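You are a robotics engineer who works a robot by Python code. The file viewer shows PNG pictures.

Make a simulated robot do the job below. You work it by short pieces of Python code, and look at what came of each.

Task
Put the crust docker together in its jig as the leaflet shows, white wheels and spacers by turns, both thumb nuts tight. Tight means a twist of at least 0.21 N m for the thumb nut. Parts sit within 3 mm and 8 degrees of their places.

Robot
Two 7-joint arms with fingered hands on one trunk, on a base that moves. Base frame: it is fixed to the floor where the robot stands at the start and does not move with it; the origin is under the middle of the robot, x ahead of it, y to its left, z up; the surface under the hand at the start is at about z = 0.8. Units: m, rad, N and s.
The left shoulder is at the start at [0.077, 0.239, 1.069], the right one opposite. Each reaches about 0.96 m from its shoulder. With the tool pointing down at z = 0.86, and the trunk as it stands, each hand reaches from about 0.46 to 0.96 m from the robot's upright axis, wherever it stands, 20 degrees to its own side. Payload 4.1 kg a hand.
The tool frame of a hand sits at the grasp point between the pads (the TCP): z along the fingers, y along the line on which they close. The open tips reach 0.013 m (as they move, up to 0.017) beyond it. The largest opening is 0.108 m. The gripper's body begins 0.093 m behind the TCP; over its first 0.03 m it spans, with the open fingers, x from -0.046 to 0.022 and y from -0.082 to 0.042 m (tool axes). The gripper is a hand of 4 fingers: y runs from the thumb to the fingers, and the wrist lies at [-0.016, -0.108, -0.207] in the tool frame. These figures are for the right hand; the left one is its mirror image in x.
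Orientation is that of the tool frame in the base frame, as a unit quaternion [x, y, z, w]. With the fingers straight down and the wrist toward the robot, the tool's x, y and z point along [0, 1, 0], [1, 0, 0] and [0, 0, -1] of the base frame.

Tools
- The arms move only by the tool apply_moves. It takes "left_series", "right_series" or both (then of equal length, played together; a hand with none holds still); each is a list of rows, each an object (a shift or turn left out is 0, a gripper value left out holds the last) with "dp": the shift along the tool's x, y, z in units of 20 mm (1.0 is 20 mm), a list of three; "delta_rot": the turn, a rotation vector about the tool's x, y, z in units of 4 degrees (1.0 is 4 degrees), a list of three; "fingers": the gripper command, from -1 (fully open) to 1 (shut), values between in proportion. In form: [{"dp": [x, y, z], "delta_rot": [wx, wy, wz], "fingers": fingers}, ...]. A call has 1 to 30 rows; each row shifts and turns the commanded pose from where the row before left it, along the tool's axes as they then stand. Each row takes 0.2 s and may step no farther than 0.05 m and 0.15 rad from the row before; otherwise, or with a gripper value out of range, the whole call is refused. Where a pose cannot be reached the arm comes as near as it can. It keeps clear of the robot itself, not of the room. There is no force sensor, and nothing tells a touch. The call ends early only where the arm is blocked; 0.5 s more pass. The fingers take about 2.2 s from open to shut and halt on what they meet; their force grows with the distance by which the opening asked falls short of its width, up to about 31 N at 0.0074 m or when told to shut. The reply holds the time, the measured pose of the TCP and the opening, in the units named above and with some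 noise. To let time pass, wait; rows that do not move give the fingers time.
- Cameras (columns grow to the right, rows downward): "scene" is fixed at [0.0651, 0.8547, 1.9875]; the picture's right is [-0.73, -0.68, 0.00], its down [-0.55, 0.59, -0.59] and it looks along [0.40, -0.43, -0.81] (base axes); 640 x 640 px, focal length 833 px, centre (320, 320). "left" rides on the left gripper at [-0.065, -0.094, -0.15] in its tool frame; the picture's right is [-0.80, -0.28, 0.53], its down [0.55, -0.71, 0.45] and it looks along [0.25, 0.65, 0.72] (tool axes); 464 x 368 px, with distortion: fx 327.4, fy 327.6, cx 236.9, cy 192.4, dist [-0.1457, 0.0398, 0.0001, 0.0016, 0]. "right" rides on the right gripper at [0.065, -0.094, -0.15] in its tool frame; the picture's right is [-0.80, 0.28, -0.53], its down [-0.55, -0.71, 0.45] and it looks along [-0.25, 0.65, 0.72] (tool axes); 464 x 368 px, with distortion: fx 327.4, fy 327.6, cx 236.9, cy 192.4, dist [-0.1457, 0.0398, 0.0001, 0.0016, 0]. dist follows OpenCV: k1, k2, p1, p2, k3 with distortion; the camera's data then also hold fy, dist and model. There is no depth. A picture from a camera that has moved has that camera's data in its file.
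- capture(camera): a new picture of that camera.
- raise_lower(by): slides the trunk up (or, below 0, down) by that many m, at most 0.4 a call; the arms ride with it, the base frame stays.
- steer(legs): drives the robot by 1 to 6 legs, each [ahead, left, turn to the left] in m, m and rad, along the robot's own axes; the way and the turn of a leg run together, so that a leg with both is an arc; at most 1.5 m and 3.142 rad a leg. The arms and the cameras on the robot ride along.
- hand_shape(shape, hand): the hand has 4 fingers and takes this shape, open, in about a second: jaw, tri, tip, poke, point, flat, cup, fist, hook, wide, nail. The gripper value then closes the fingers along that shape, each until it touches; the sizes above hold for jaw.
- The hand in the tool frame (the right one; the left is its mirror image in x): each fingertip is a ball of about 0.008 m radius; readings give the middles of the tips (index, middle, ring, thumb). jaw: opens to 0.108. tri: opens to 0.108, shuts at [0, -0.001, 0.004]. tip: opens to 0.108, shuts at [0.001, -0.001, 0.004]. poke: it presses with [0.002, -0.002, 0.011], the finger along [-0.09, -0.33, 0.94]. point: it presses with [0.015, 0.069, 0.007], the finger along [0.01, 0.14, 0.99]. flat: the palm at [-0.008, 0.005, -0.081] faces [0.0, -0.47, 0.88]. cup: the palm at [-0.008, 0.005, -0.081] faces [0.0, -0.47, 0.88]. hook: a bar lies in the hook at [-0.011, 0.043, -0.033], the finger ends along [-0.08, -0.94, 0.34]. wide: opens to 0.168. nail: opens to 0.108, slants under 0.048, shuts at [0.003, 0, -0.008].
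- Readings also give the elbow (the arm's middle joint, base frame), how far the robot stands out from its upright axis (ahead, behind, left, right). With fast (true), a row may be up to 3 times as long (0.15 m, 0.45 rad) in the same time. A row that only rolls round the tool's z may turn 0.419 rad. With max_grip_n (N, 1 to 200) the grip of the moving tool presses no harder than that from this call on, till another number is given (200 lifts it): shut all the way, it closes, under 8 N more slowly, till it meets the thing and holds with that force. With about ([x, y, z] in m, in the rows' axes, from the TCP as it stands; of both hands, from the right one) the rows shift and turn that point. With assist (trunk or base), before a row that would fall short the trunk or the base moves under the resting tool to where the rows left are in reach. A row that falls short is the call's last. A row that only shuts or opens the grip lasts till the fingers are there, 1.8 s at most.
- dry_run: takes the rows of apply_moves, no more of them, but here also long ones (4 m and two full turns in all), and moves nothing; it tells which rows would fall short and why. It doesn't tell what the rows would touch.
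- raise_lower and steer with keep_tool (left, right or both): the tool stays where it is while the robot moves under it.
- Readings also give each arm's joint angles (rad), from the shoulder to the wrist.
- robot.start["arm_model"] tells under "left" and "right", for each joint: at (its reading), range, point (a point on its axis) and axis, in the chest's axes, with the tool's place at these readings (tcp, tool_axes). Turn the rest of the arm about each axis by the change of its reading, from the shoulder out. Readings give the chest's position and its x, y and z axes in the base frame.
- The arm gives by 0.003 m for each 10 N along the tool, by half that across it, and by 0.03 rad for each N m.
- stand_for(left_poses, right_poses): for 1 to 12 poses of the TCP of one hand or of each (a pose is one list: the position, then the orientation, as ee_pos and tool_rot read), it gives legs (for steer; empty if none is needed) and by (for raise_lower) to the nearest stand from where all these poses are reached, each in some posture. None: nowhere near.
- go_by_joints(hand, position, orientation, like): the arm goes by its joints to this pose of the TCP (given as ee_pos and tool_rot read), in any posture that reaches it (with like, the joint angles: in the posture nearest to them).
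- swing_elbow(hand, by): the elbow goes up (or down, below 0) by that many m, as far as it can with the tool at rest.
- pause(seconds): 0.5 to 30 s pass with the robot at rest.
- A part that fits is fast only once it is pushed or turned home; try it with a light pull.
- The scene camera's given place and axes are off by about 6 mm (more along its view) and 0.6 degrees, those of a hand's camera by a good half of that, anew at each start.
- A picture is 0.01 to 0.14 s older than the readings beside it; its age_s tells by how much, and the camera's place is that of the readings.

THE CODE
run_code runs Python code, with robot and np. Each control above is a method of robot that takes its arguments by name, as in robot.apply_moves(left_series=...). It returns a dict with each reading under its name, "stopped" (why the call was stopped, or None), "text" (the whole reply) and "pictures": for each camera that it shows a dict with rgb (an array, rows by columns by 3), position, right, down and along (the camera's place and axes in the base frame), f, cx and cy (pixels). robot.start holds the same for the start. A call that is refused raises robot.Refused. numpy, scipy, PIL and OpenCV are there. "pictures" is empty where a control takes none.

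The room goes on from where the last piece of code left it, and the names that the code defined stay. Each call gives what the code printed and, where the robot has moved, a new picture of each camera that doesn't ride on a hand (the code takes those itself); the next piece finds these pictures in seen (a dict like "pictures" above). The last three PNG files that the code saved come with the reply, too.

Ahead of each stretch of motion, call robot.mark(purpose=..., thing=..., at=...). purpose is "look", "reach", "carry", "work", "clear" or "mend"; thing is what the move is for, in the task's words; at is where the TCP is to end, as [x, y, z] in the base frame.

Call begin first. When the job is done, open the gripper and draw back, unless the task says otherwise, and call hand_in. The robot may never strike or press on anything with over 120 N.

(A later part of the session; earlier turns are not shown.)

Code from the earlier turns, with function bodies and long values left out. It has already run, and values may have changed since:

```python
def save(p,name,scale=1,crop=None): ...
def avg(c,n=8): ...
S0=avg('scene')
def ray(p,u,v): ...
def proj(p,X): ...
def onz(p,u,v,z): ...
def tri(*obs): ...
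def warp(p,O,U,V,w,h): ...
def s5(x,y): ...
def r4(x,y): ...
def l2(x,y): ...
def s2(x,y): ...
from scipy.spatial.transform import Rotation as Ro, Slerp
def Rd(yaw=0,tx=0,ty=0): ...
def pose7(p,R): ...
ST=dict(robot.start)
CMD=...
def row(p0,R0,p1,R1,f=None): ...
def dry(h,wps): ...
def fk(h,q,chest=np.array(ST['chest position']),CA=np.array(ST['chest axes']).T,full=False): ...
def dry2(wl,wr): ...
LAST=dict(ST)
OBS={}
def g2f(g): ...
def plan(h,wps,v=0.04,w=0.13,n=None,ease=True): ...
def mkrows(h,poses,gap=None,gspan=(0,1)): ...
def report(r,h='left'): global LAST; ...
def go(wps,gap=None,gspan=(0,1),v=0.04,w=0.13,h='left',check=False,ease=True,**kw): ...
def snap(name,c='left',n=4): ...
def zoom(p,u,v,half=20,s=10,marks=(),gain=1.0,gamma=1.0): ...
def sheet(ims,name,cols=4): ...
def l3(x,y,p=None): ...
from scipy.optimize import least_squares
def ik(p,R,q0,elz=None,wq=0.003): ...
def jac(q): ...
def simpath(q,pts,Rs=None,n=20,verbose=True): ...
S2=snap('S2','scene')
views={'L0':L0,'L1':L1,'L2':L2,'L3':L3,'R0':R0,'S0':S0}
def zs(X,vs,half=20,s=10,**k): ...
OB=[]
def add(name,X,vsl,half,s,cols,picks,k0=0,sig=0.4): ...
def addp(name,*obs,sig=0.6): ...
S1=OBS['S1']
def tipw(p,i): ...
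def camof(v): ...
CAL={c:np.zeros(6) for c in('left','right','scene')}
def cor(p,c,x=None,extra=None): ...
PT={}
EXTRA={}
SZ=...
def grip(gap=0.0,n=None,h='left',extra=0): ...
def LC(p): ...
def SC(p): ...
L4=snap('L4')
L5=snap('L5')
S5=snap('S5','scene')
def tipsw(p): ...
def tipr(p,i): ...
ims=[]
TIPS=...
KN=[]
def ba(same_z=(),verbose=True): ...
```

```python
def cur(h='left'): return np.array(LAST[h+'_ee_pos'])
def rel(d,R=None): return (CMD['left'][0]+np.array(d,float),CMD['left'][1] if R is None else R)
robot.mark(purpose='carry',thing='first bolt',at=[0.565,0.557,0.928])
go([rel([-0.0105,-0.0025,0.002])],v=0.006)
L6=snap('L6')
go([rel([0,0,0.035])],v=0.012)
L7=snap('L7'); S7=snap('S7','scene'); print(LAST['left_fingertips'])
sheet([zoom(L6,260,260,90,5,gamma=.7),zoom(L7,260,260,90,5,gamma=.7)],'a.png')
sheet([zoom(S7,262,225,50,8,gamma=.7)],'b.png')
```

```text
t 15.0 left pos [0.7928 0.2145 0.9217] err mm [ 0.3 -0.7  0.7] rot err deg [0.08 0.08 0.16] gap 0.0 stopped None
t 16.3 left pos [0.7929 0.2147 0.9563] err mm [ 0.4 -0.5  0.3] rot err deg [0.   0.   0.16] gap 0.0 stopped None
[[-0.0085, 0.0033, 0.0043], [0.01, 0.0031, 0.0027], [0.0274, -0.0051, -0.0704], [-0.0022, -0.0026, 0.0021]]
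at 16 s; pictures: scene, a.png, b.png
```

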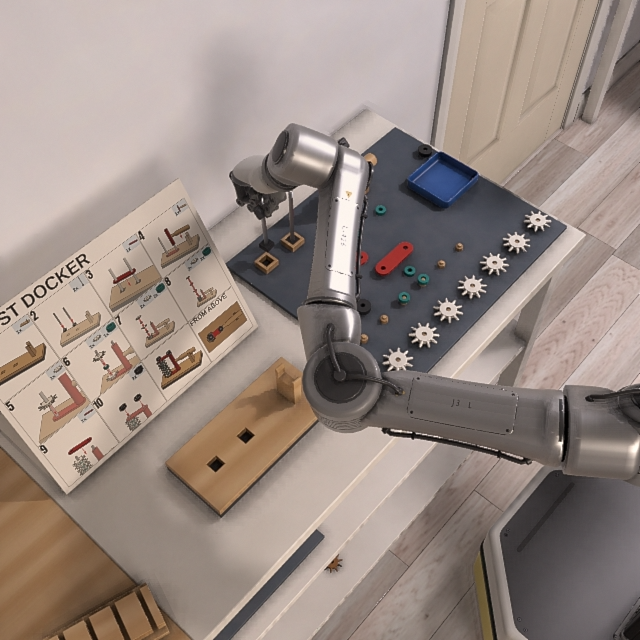

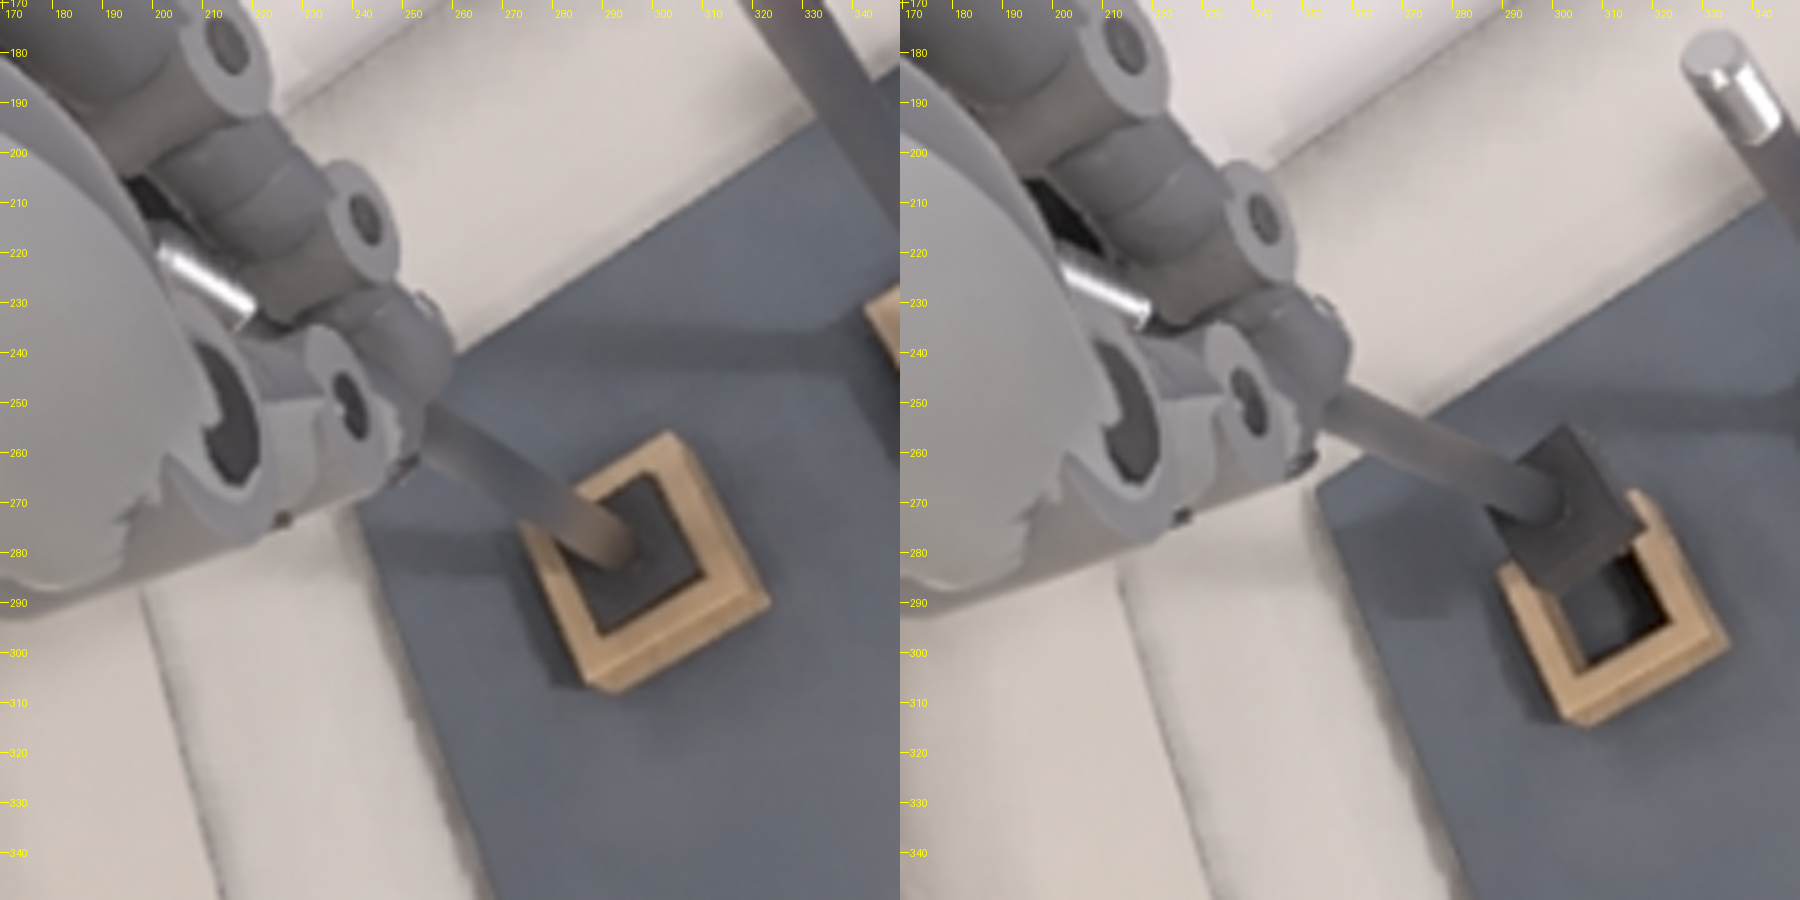

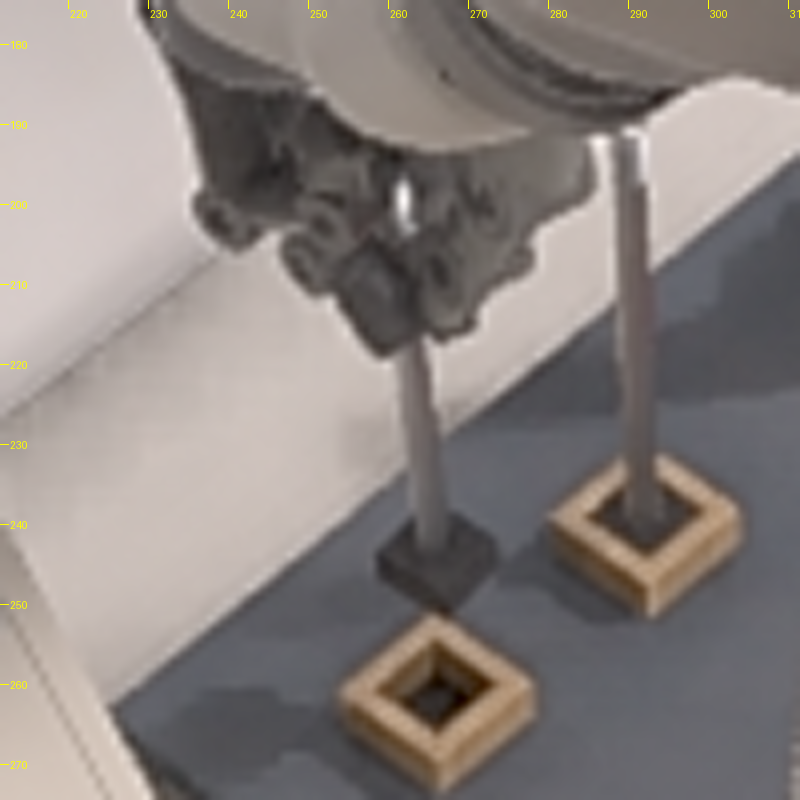

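```python
def enh(p,lo,hi):
    q=dict(p); q['rgb']=(np.clip((p['rgb'].astype(float)-lo)/(hi-lo),0,1)*255).astype(np.uint8); return q
L7=snap('L7',n=10); S7=snap('S7','scene',n=10)
sheet([zoom(enh(L7,20,90),300,272,28,16),zoom(enh(S7,20,90),266,243,14,32)],'a.png')
```

```text
at 16 s; pictures: a.png
```

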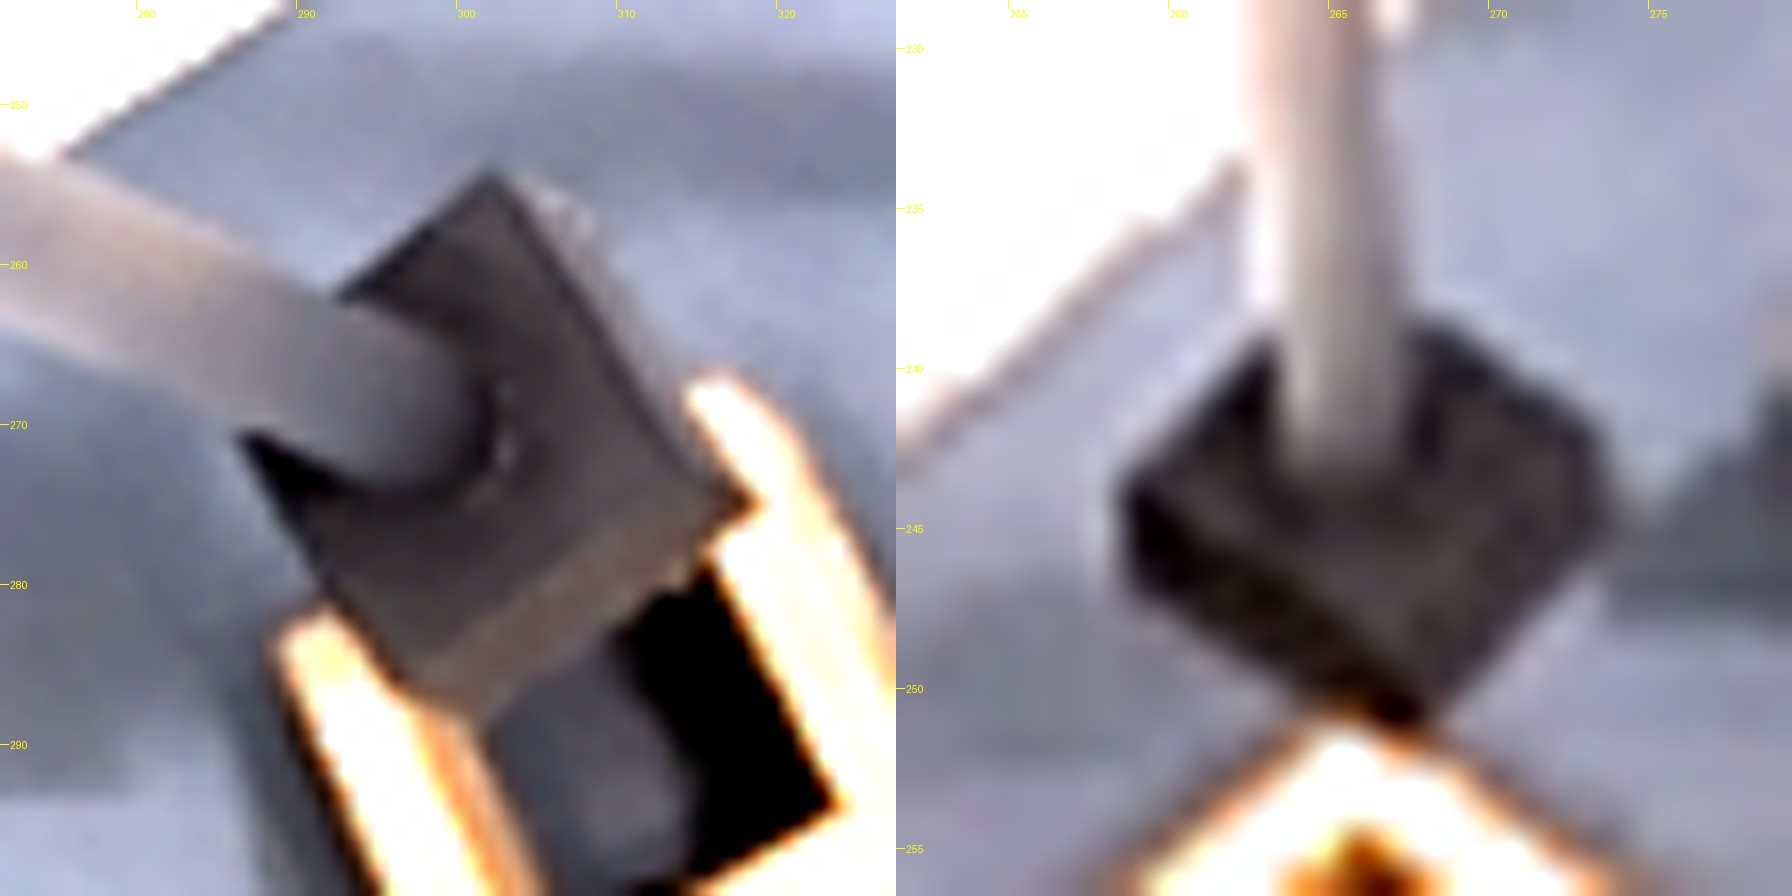

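```python
def zp(u,v,half,s,X,Y,ox=0,oy=0): return (int(round(u))-half+(X-ox+.5)/s-.5,int(round(v))-half+(Y-oy+.5)/s-.5)
CN={'FR':(1,-1),'FL':(1,1),'NR':(-1,-1),'NL':(-1,1)}
def headpts(x,gp,keys):
    c=x[:3]; ax=gp-c; ax/=np.linalg.norm(ax); e1=np.array([np.cos(x[3]),np.sin(x[3]),0]); e1-=ax*(e1@ax); e1/=np.linalg.norm(e1); e2=np.cross(ax,e1)
    return np.array([c+e1*CN[k[:2]][0]*x[4]/2+e2*CN[k[:2]][1]*x[4]/2-(ax*x[5] if k[2]=='b' else 0) for k in keys])
def fithead(obs,gp,c0,a0=None):
    def f(x):
        r=[(proj(p,headpts(x,gp,list(d)))-np.array(list(d.values()))).ravel()/0.4 for p,d in obs]
        if a0: r.append([(x[4]-a0[0])/0.0002,(x[5]-a0[1])/0.0003])
        return np.concatenate(r)
    s=least_squares(f,np.r_[c0,0,0.0195,0.008],x_scale=[.001]*3+[.02,.001,.001]); print('res',np.abs(s.fun*0.4).max()); return s.x
dl={k:zp(300,272,28,16,*v) for k,v in {'FRt':(492,172),'NRt':(700,480),'NLt':(412,672),'NRb':(760,505),'NLb':(470,720)}.items()}
ds={k:zp(266,243,14,32,*v,896) for k,v in {'FLt':(1112,490),'NLt':(1400,665),'NRt':(1608,440),'FLb':(1120,580),'NLb':(1405,745),'NRb':(1612,520)}.items()}
gp=cur()+[0.005,0,-0.003]
x=fithead([(LC(L7),dl),(SC(S7),ds)],gp,[0.8,0.215,0.86]); print(x[:3],np.degrees(x[3]),x[4:],x[:3]-cur())
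for z in (0.857,0.859,0.861): print(onz(LC(L7),*zp(300,272,28,16,400,410),z))
```

```text
res 1.1875682135146235
[0.8047 0.207  0.8603] 5.28935626119387 [0.0194 0.0085] [ 0.0118 -0.0077 -0.096 ]
[0.8087 0.21   0.857 ]
[0.8078 0.2095 0.859 ]
[0.8069 0.209  0.861 ]
at 16 s; pictures: none, as the robot has not moved
```

```python
def rot_to(a,b):
    a=np.array(a,float)/np.linalg.norm(a); b=np.array(b,float)/np.linalg.norm(b); ax=np.cross(a,b); s=np.linalg.norm(ax)
    return Ro.from_rotvec(ax/s*np.arctan2(s,a@b)).as_matrix() if s>1e-9 else np.eye(3)
def Rz(d): return Ro.from_euler('z',d,degrees=True).as_matrix()
P1=np.mean([PT['p1'+k] for k in CN],0); P2=np.mean([PT['p2'+k] for k in CN],0); print(P1,P2)
Q=Rz(-4)@rot_to([0.0075,-0.007,-0.093],[0,0,-1]); off=Q@np.array([0.0125,-0.007,-0.096]); R1=Q@Rd()
tgt=P1+[0,0,0.0085+0.018]-off; print(tgt)
wps=[([0.775,0.225,0.985],Rd()),([0.67,0.33,1.0],Ro.from_matrix([Rd(),R1]).mean().as_matrix()),([0.58,0.53,0.985],R1),(tgt,R1)]
print(dry('left',wps+[([0.67,0.33,1.0],Rd()),([0.8,0.146,0.98],Rd())])['text'][:200])
go(wps,check=True); print(LAST['left_joint angles'],LAST['left_elbow'])
L8=snap('L8',n=8); S8=snap('S8','scene',n=8)
save(L8,'l.png',3)
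sheet([zoom(L8,300,272,45,10,gamma=.6),zoom(S8,215,445,45,10,gamma=.6)],'a.png')
```

```text
[0.5696 0.5571 0.8254] [0.5706 0.4919 0.8254]
[0.5648 0.5572 0.9488]
every row is in reach
left fingertips at the last pose, as now bent (base frame): [[0.803, 0.137, 0.976], [0.803, 0.156, 0.977], [0.795, 0.173, 1.051], [0.797, 0.144, 0.978]]
t 20.2 left pos [0.5648 0.5568 0.9474] err mm [-0.  -0.4 -1.4] rot err deg [ 0.01  0.18 -0.13] gap 0.0 stopped None
[0.585, 1.792, -0.559, 1.937, 1.513, -0.997, 0.4] [0.1297, 0.611, 1.1634]
at 20 s; pictures: scene, l.png, a.png
```

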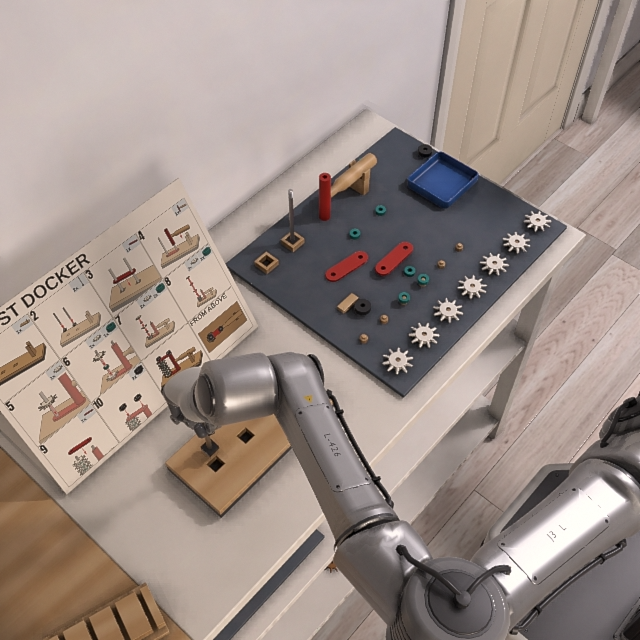

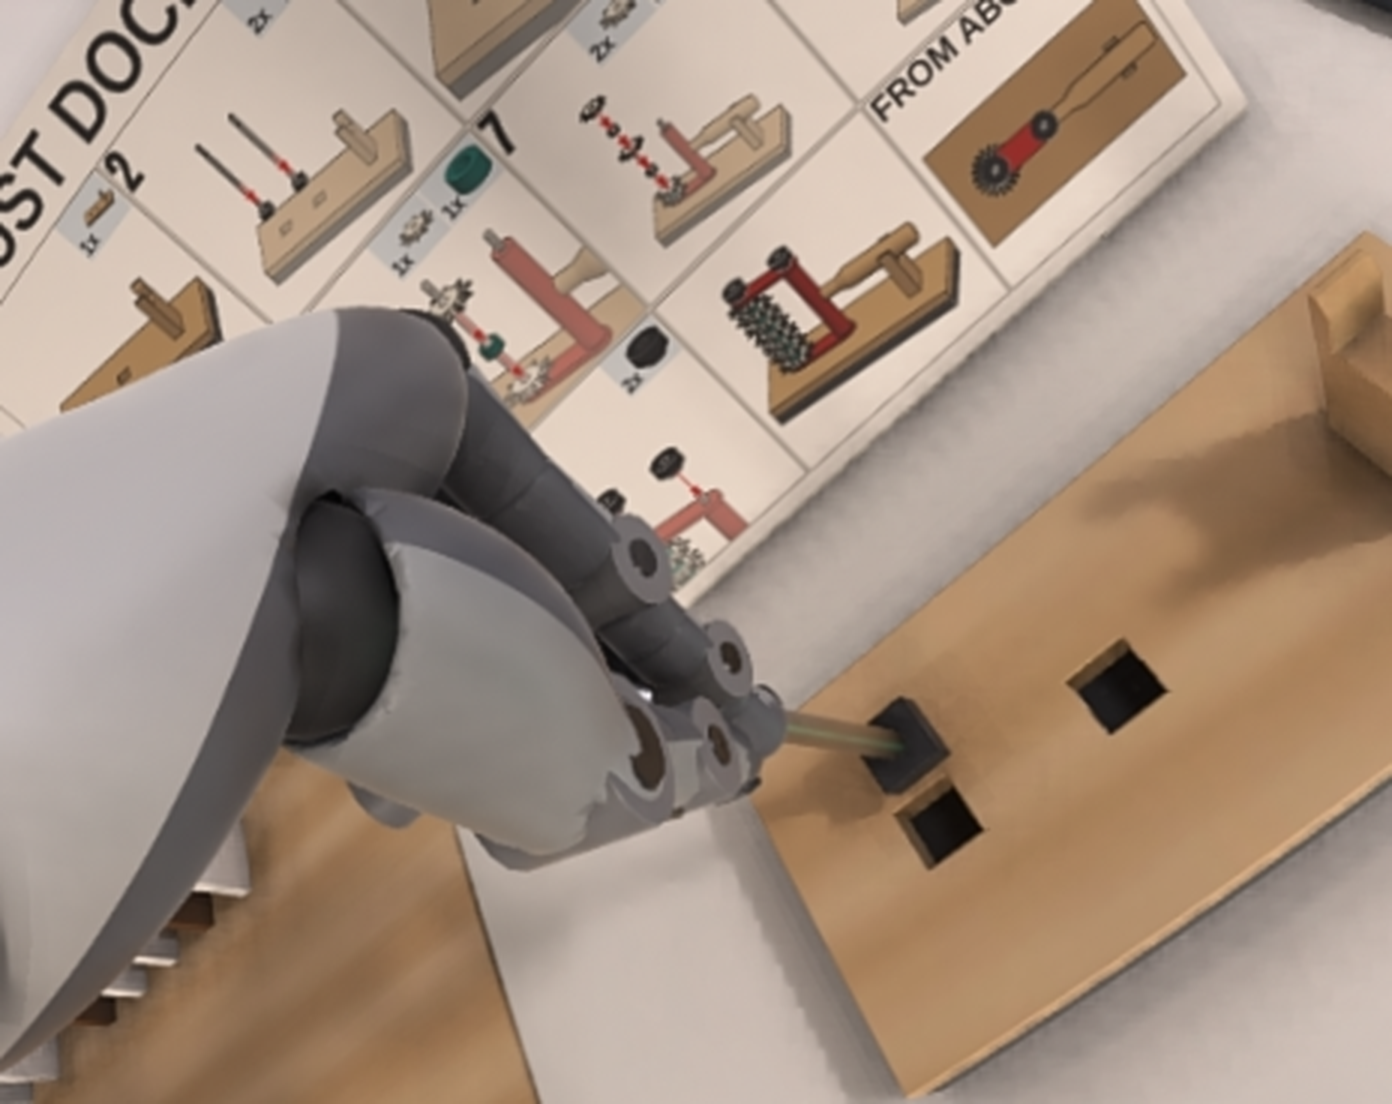

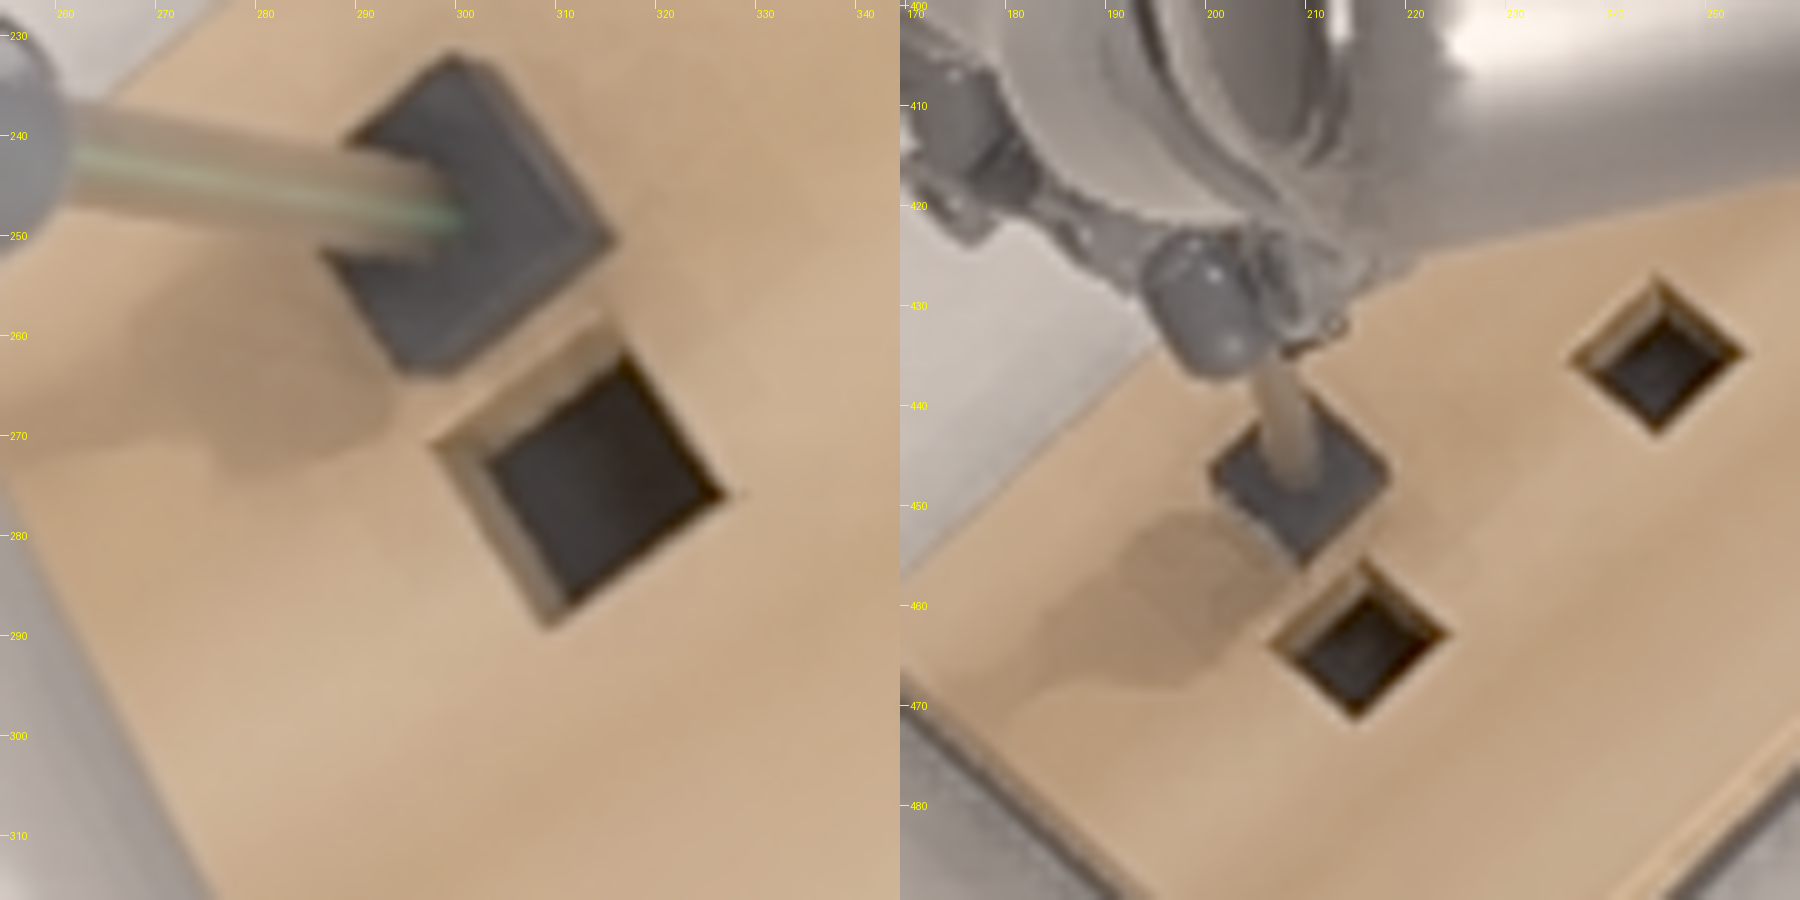

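```python
views.update(L8=L8,S8=S8)
for k,v in {'p1FL':(430,443),'p1FR':(605,312),'p1NR':(731,496),'p1NL':(548,632)}.items():
    addp(k,(L8,*zp(300,272,45,10,*v)),sig=.4); print(k,onz(LC(L8),*zp(300,272,45,10,*v),0.8254),PT[k])
for k,v in {'p2FL':(1067,682),'p2FR':(1125,637),'p2NR':(1169,690),'p2NL':(1111,735)}.items():
    addp(k,l3(*v,L8),sig=.6); print(k,onz(LC(L8),*l3(*v,L8)[1:],0.8254),PT[k])
addp('jFR',l3(1365,231,L8),sig=.8)
ba(SZ)
P1=np.mean([PT['p1'+k] for k in CN],0); P2=np.mean([PT['p2'+k] for k in CN],0); print(P1,P2)
dl={k:zp(300,272,45,10,*v) for k,v in {'FRt':(452,50),'FRb':(495,62),'NRb':(620,240),'NRt':(580,228),'NLt':(403,377),'NLb':(448,381)}.items()}
ds={k:zp(215,445,45,10,*v,900) for k,v in {'FLt':(1205,467),'NRt':(1388,462),'NLb':(1302,573),'NRb':(1392,478),'FLb':(1211,487)}.items()}
gp=cur()+CMD['left'][1]@[0,0.007,0.003]
x=fithead([(LC(L8),dl),(SC(S8),ds)],gp,[0.58,0.557,0.85]); print(x[:3],np.degrees(x[3]),x[4:],x[:3]-cur(),x[:3]-gp)
print(LAST['left_fingertips'])
o,d=ray(LC(L8),*zp(300,272,45,10,70,150)); print([o+d*(z-o[2])/d[2] for z in (0.92,0.925,0.93)])
o,d=ray(SC(S8),*zp(215,445,45,10,1275,370,900)); print([o+d*(z-o[2])/d[2] for z in (0.88,0.9,0.92,0.94)])
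```

```text
p1FL [0.5772 0.5675 0.8254] [0.58   0.5676 0.8254]
p1FR [0.5773 0.547  0.8254] [0.5798 0.5469 0.8254]
p1NR [0.5568 0.5464 0.8254] [0.5595 0.5465 0.8254]
p1NL [0.5563 0.567  0.8254] [0.5591 0.5673 0.8254]
p2FL [0.5778 0.5018 0.8254] [0.5807 0.5025 0.8254]
p2FR [0.5779 0.4808 0.8254] [0.5814 0.4816 0.8254]
p2NR [0.5578 0.4809 0.8254] [0.5603 0.4815 0.8254]
p2NL [0.5574 0.5011 0.8254] [0.5601 0.5021 0.8254]
left [ 3.4743  3.36   -9.5078] [ 0.0046 -0.1105 -0.1122]
right [ 3.917   1.3358 -4.9281] [-0.2142  0.0045  0.5452]
scene [  0.0413   0.4006 -12.0531] [-0.4943  0.0093  0.4143]
L0 [-0.3 -0.1 -0. ] [-0.05  0.14 -0.04]
L1 [0.1 0.3 0.2] [ 0.07 -0.06  0.04]
L2 [-0.   0.1  0.2] [ 0.01 -0.01  0.03]
L3 [-0.4 -0.1 -0.3] [-0.01  0.06 -0.  ]
L4 [ 0.  -0.2 -0.1] [-0.02 -0.   -0.01]
L8 [0.5 0.  0. ] [ 0.01 -0.09 -0.01]
cost 52.94181106187878 206
[('matc', 'L0', [-0.9, -1.2]), ('jFR', 'L1', [-1.7, -0.2]), ('matc', 'L3', [1.1, 0.2]), ('tip', 'L0', [2.1, 2.0]), ('tip', 'L1', [-1.2, -1.4]), ('tip', 'L1', [-0.8, -1.4]), ('tip', 'S0', [-1.3, 0.1]), ('tip', 'S0', [-0.7, 1.0]), ('tip', 'S0', [-0.5, -1.3]), ('tip', 'S0', [0.8, 1.3]), ('tip', 'S0', [1.0, 1.1]), ('tip', 'S0', [1.1, 1.1])]
sd left [0.6381 0.6209 1.1505 2.0016 2.0876 1.7504]
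[0.568  0.5568 0.8252] [0.5692 0.4913 0.8252]
res 0.8287965597057223
[0.5844 0.5497 0.8504] 0.10556795468514266 [0.0199 0.0093] [ 0.0196 -0.0071 -0.097 ] [ 0.0129 -0.0069 -0.0934]
[[-0.0105, 0.0021, 0.0044], [0.0099, -0.0003, 0.0021], [0.0274, -0.0051, -0.0704], [-0.0014, -0.0021, 0.0022]]
[array([0.5713, 0.5506, 0.92  ]), array([0.5685, 0.5488, 0.925 ]), array([0.5656, 0.547 , 0.93  ])]
[array([0.5861, 0.5493, 0.88  ]), array([0.5766, 0.5548, 0.9   ]), array([0.5672, 0.5604, 0.92  ]), array([0.5578, 0.566 , 0.94  ])]
at 20 s; pictures: none, as the robot has not moved
```

```python
def Rm(h='left'): return Ro.from_quat(LAST[h+'_tool_rot']).as_matrix()
def place_pose(hc,gp,yaw,tgt,k=1.0):
    Q=rot_to(hc-gp,[0,0,-1]); Q=Rz(yaw)@Ro.from_rotvec(k*Ro.from_matrix(Q).as_rotvec()).as_matrix()
    p=np.array(tgt)-Q@(hc-cur())
    return (p+(CMD['left'][0]-cur()),Q@CMD['left'][1])
w=place_pose(x[:3],gp,1.0,P1+[0,0,0.009+0.004]); print(w[0])
go([w],v=0.02,w=0.08)
L9=snap('L9',n=6); S9=snap('S9','scene',n=6); print(LAST['left_fingertips'])
u9=proj(LC(L9),P1); print(u9)
sheet([zoom(L9,u9[0]-10,u9[1],45,10,gamma=.6,marks=[proj(LC(L9),P1+[0,0,.013])]),zoom(S9,215,455,30,15,gamma=.6,marks=[proj(SC(S9),P1+[0,0,.013])])],'a.png')
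```

```text
[0.5618 0.557  0.9387]
t 21.3 left pos [0.5617 0.5571 0.9378] err mm [-0.1  0.1 -0.9] rot err deg [ 0.12 -0.08  0.04] gap 0.0 stopped None
[[-0.0087, 0.0015, 0.0037], [0.0103, 0.0001, 0.0032], [0.0274, -0.0051, -0.0704], [-0.0014, -0.0021, 0.0022]]
[303.0631 249.28  ]
at 21 s; pictures: scene, a.png
```

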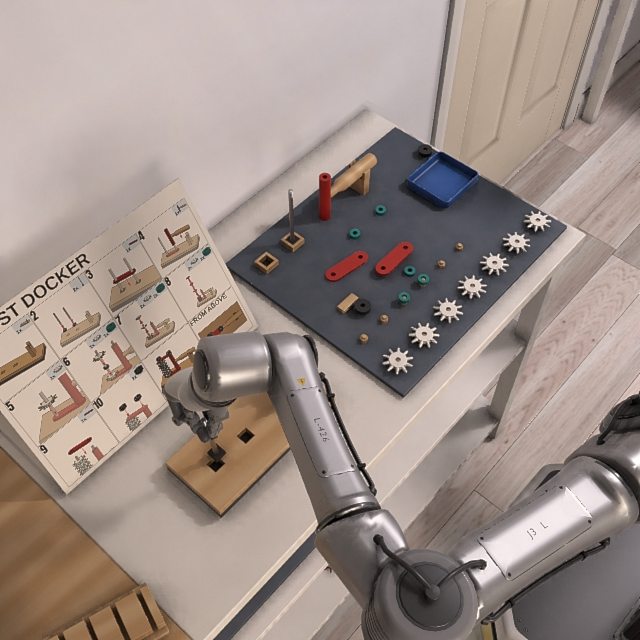

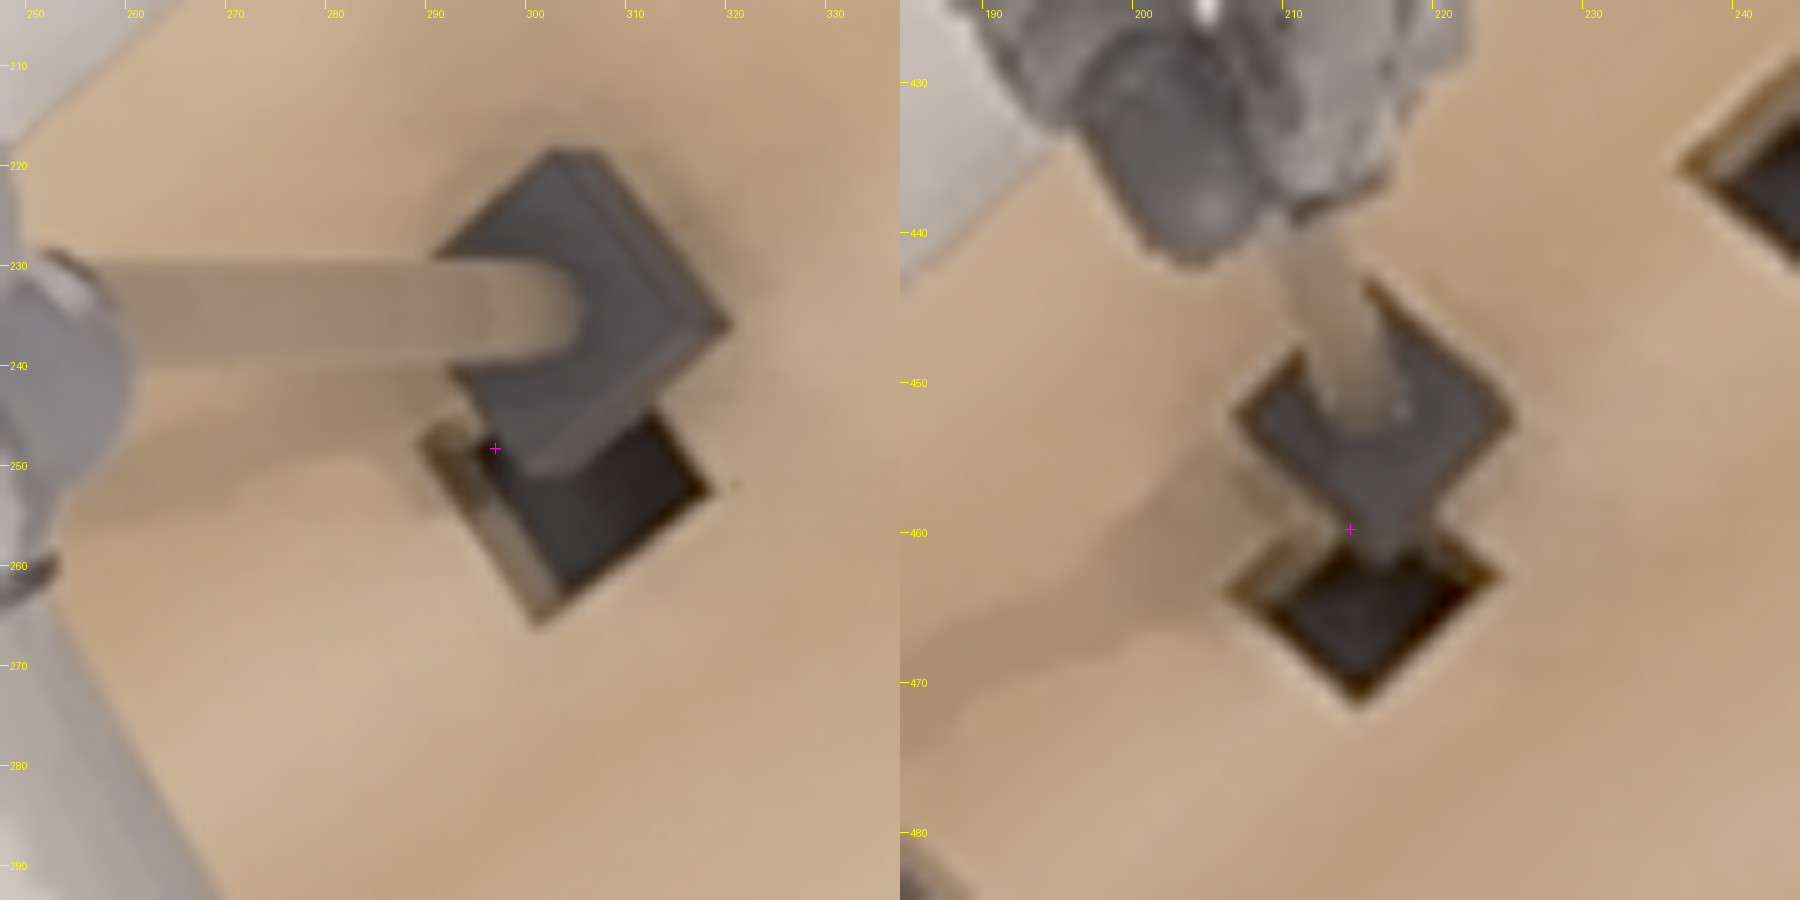

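```python
dl={k:zp(u9[0]-10,u9[1],45,10,*v) for k,v in {'FRt':(552,148),'FRb':(600,150),'NRb':(734,325),'NRt':(690,322),'NLt':(520,472),'NLb':(570,478)}.items()}
ds={k:zp(215,455,30,15,*v,900) for k,v in {'FLt':(1230,410),'NRt':(1513,408),'NRb':(1517,422),'NLb':(1385,568)}.items()}
gp=cur()+CMD['left'][1]@[0,0.007,0.003]
x=fithead([(LC(L9),dl),(SC(S9),ds)],gp,[0.58,0.557,0.85]); print(x[:3],np.degrees(x[3]),x[4:],x[:3]-P1,x[:3]-gp)
for k,v in {'p1FL':(417,442),'p1NR':(716,492),'p1NL':(538,632)}.items(): print(k,onz(LC(L9),*zp(u9[0]-10,u9[1],45,10,*v),P1[2])-PT[k])
go([rel([-0.003,0.004,0.0])],v=0.003,max_grip_n=4)
L10=snap('L10',n=6); S10=snap('S10','scene',n=6); print(LAST['left_fingertips'])
u9=proj(LC(L10),P1); print(u9)
sheet([zoom(L10,u9[0]-10,u9[1],45,10,gamma=.6,marks=[proj(LC(L10),P1+[0,0,.013])]),zoom(S10,215,455,30,15,gamma=.6,marks=[proj(SC(S10),P1+[0,0,.013])])],'a.png')
```

```text
res 1.130564983570224
[0.5749 0.5465 0.8401] 1.113331009751048 [0.02   0.0092] [ 0.0069 -0.0104  0.0148] [ 0.007  -0.0108 -0.0933]
p1FL [-0.0013 -0.0003  0.    ]
p1NR [-0.0011  0.0001  0.    ]
p1NL [-0.0012  0.0001 -0.    ]
t 22.4 left pos [0.5603 0.5599 0.9394] err mm [ 1.5 -1.1  0.7] rot err deg [ 0.12 -0.08  0.04] gap 0.0 stopped None
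[[-0.01, 0.0032, 0.0045], [0.0107, 0.0017, 0.0042], [0.0272, -0.008, -0.0629], [-0.0026, -0.0032, 0.0015]]
[305.1862 247.741 ]
at 26 s; pictures: scene, a.png
```

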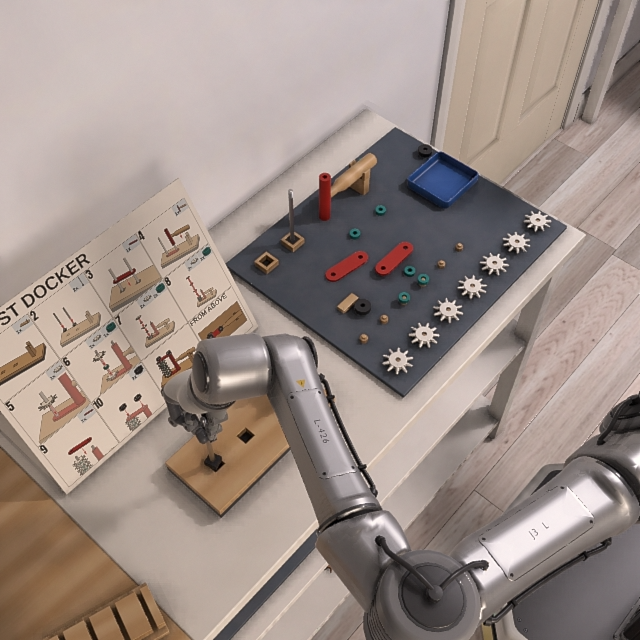

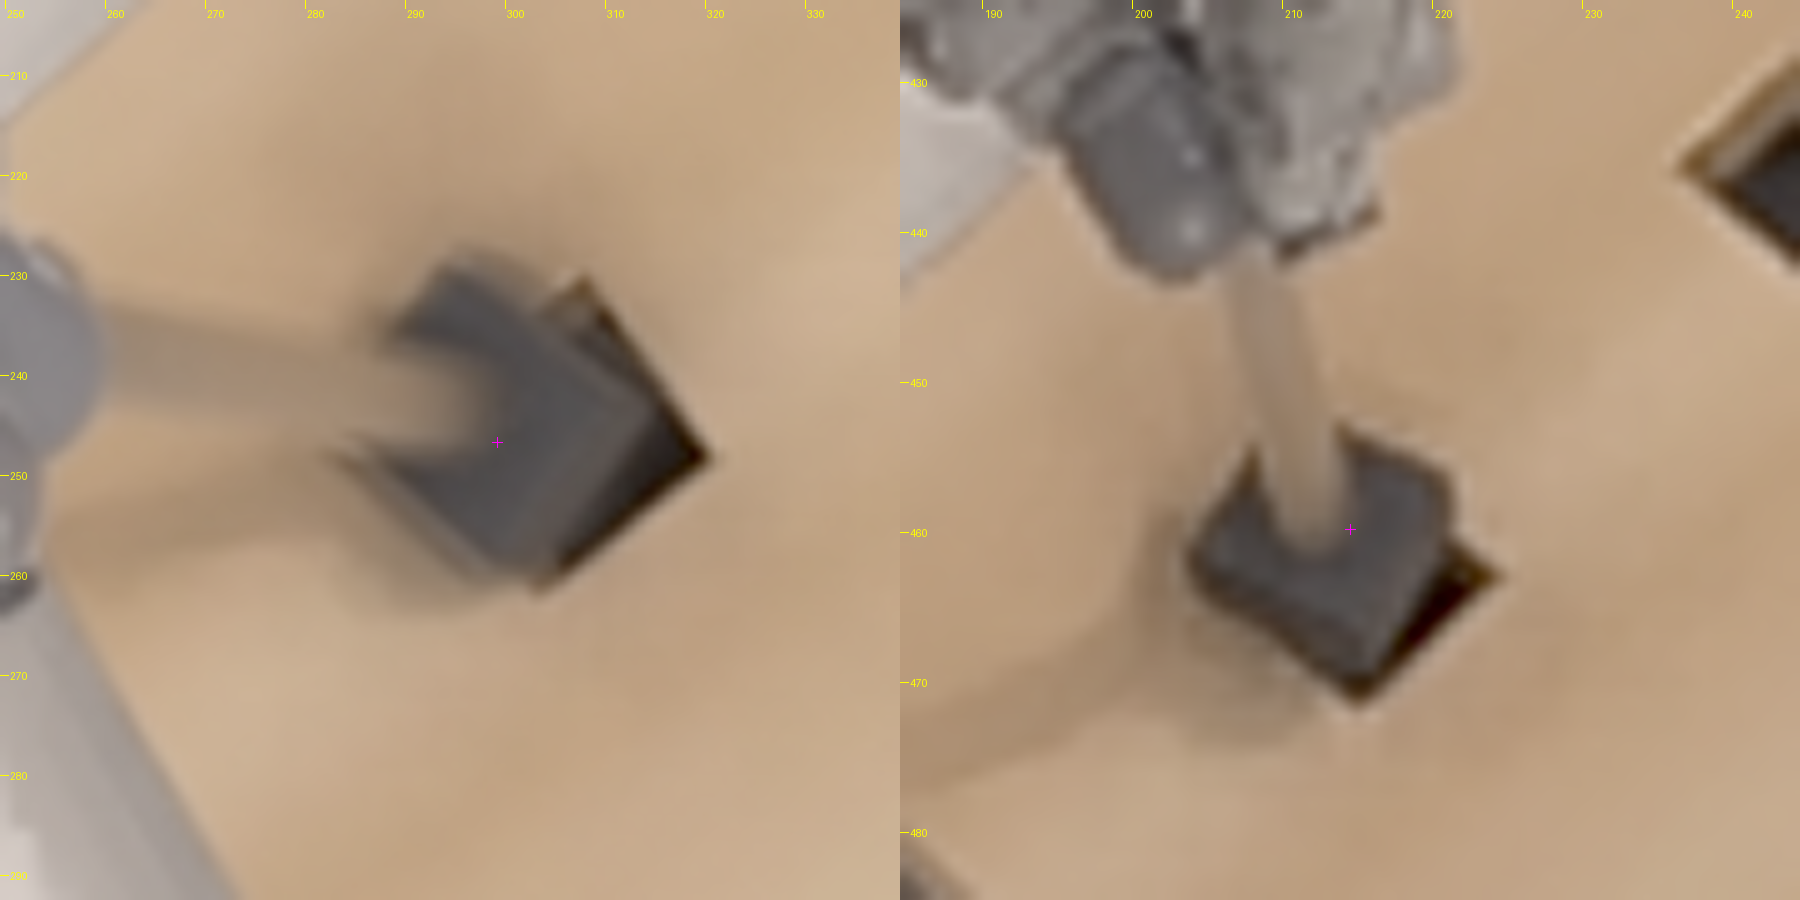

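```python
L10=snap('L10',n=4); S10=snap('S10','scene',n=4)
sheet([zoom(L10,u9[0]-10,u9[1],45,10,gamma=.6,marks=[proj(LC(L10),P1+[0,0,.013])]),zoom(S10,215,455,30,15,gamma=.6,marks=[proj(SC(S10),P1+[0,0,.013])])],'a.png')
print(L10['position'],OBS['L9']['position'])
```

```text
[0.4958 0.4762 1.0956] [0.4962 0.4736 1.0955]
at 29 s; pictures: a.png
```

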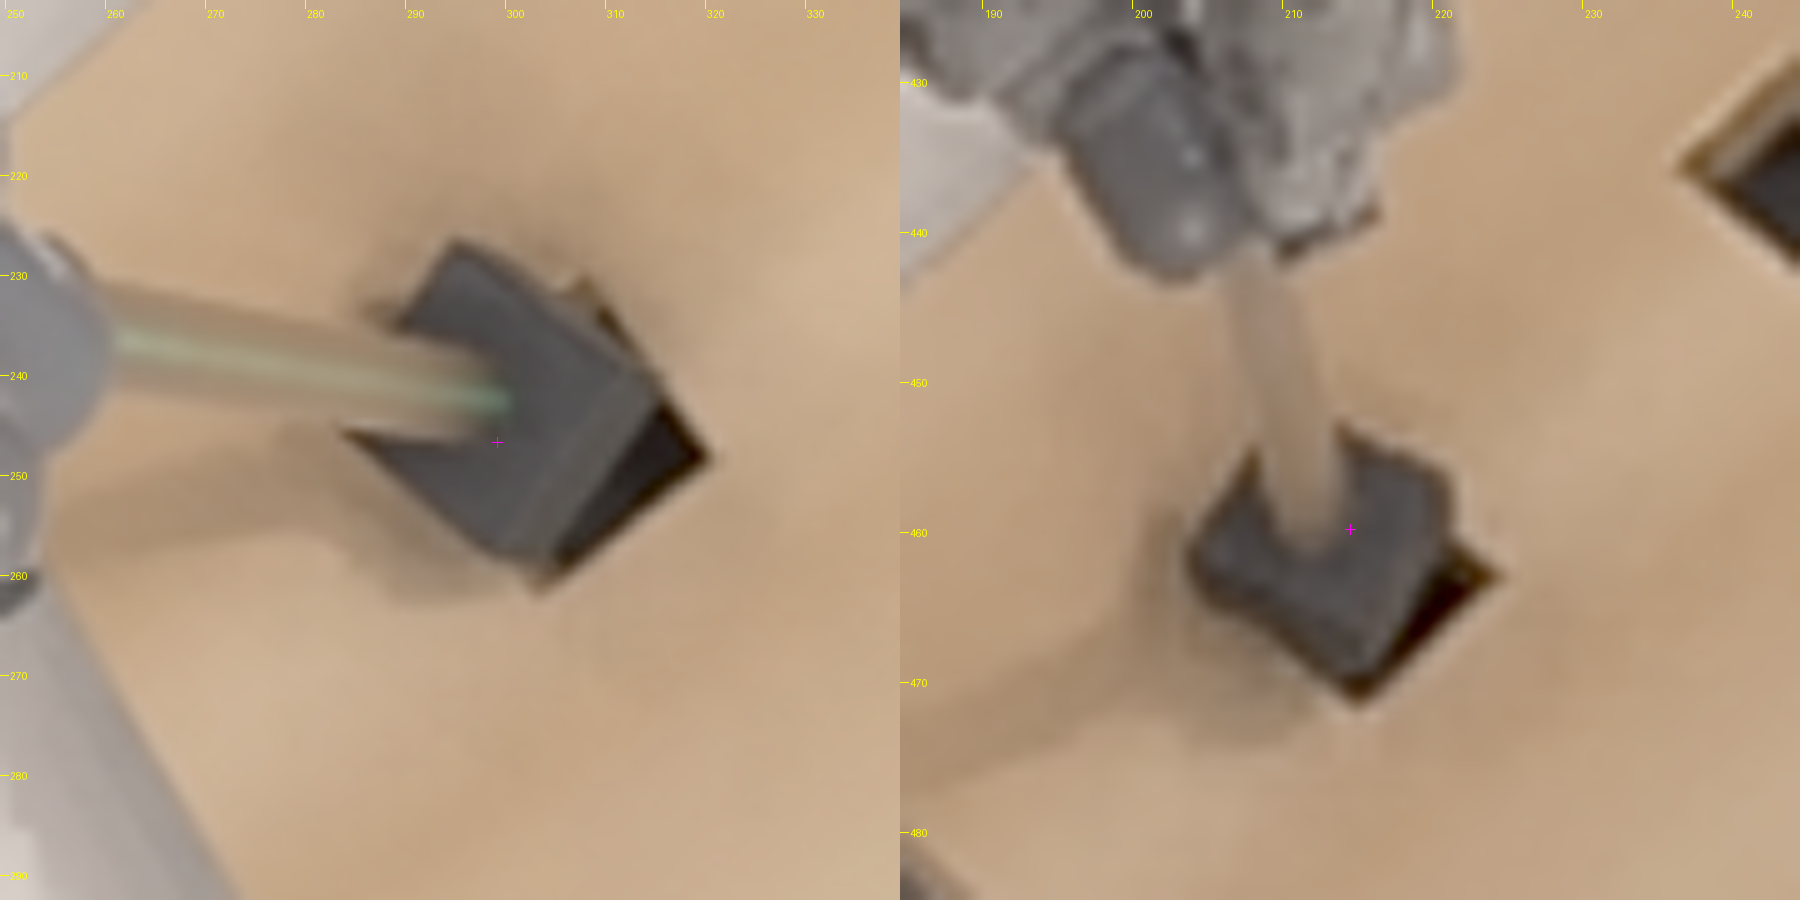

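```python
dl={k:zp(u9[0]-10,u9[1],45,10,*v) for k,v in {'FRt':(455,238),'NRb':(668,395),'NRt':(622,372),'NLt':(492,555),'FLt':(332,428)}.items()}
ds={k:zp(215,455,30,15,*v,900) for k,v in {'FLt':(1185,550),'NRt':(1447,467),'NRb':(1455,520),'FLb':(1197,592)}.items()}
gp=cur()+CMD['left'][1]@[0,0.007,0.003]
x=fithead([(LC(L10),dl),(SC(S10),ds)],gp,[0.57,0.557,0.84],(0.0198,0.009)); print(x[:3],np.degrees(x[3]),x[4:],x[:3]-P1,x[:3]-gp)
x2=fithead([(LC(L10),dl)],gp,[0.57,0.557,0.84],(0.0198,0.009)); print(x2)
for k,v in {'p1FR':(585,275),'p1NR':(714,458),'p1NL':(538,598)}.items(): print(k,onz(LC(L10),*zp(u9[0]-10,u9[1],45,10,*v),P1[2])-PT[k])
```

```text
res 1.273616966907582
[0.5728 0.5573 0.8357] 16.36249902926594 [0.0197 0.0093] [0.0049 0.0005 0.0105] [ 0.0063 -0.0027 -0.0993]
res 1.308939241217388
[0.5723 0.5568 0.8374 0.2845 0.0197 0.0091]
p1FR [ 0.0009 -0.0012 -0.    ]
p1NR [ 0.0011 -0.001   0.    ]
p1NL [ 0.001  -0.0013 -0.    ]
at 29 s; pictures: none, as the robot has not moved
```

```python
def about(pt,Q,d):
    p,R=CMD['left']; pt=np.array(pt); return (pt+Q@(p-pt)+np.array(d),Q@R)
gpc=CMD['left'][0]+CMD['left'][1]@[0,0.007,0.003]
go([about(gpc,Rz(-15),[-0.0031,0.0002,0.002])],w=0.07)
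def look_pocket(name,P,sc):
    global u9
    L=snap('L'+name,n=3); S=snap('S'+name,'scene',n=3); u9=proj(LC(L),P)
    sq=lambda z: np.array([P+[a*0.0099,b*0.0099,z] for a,b in CN.values()])
    sheet([zoom(L,u9[0]-10,u9[1],45,10,gamma=.6,marks=list(proj(LC(L),sq(0.012)))),zoom(S,*sc,30,15,gamma=.6,marks=list(proj(SC(S),sq(0.012))))],'a.png'); return L,S
L11,S11=look_pocket('11',P1,(215,455))
```

```text
t 32.8 left pos [0.5549 0.563  0.9413] err mm [-1.   0.2  0.6] rot err deg [-0.05  0.05  0.04] gap 0.0 stopped None
at 34 s; pictures: scene, a.png
```

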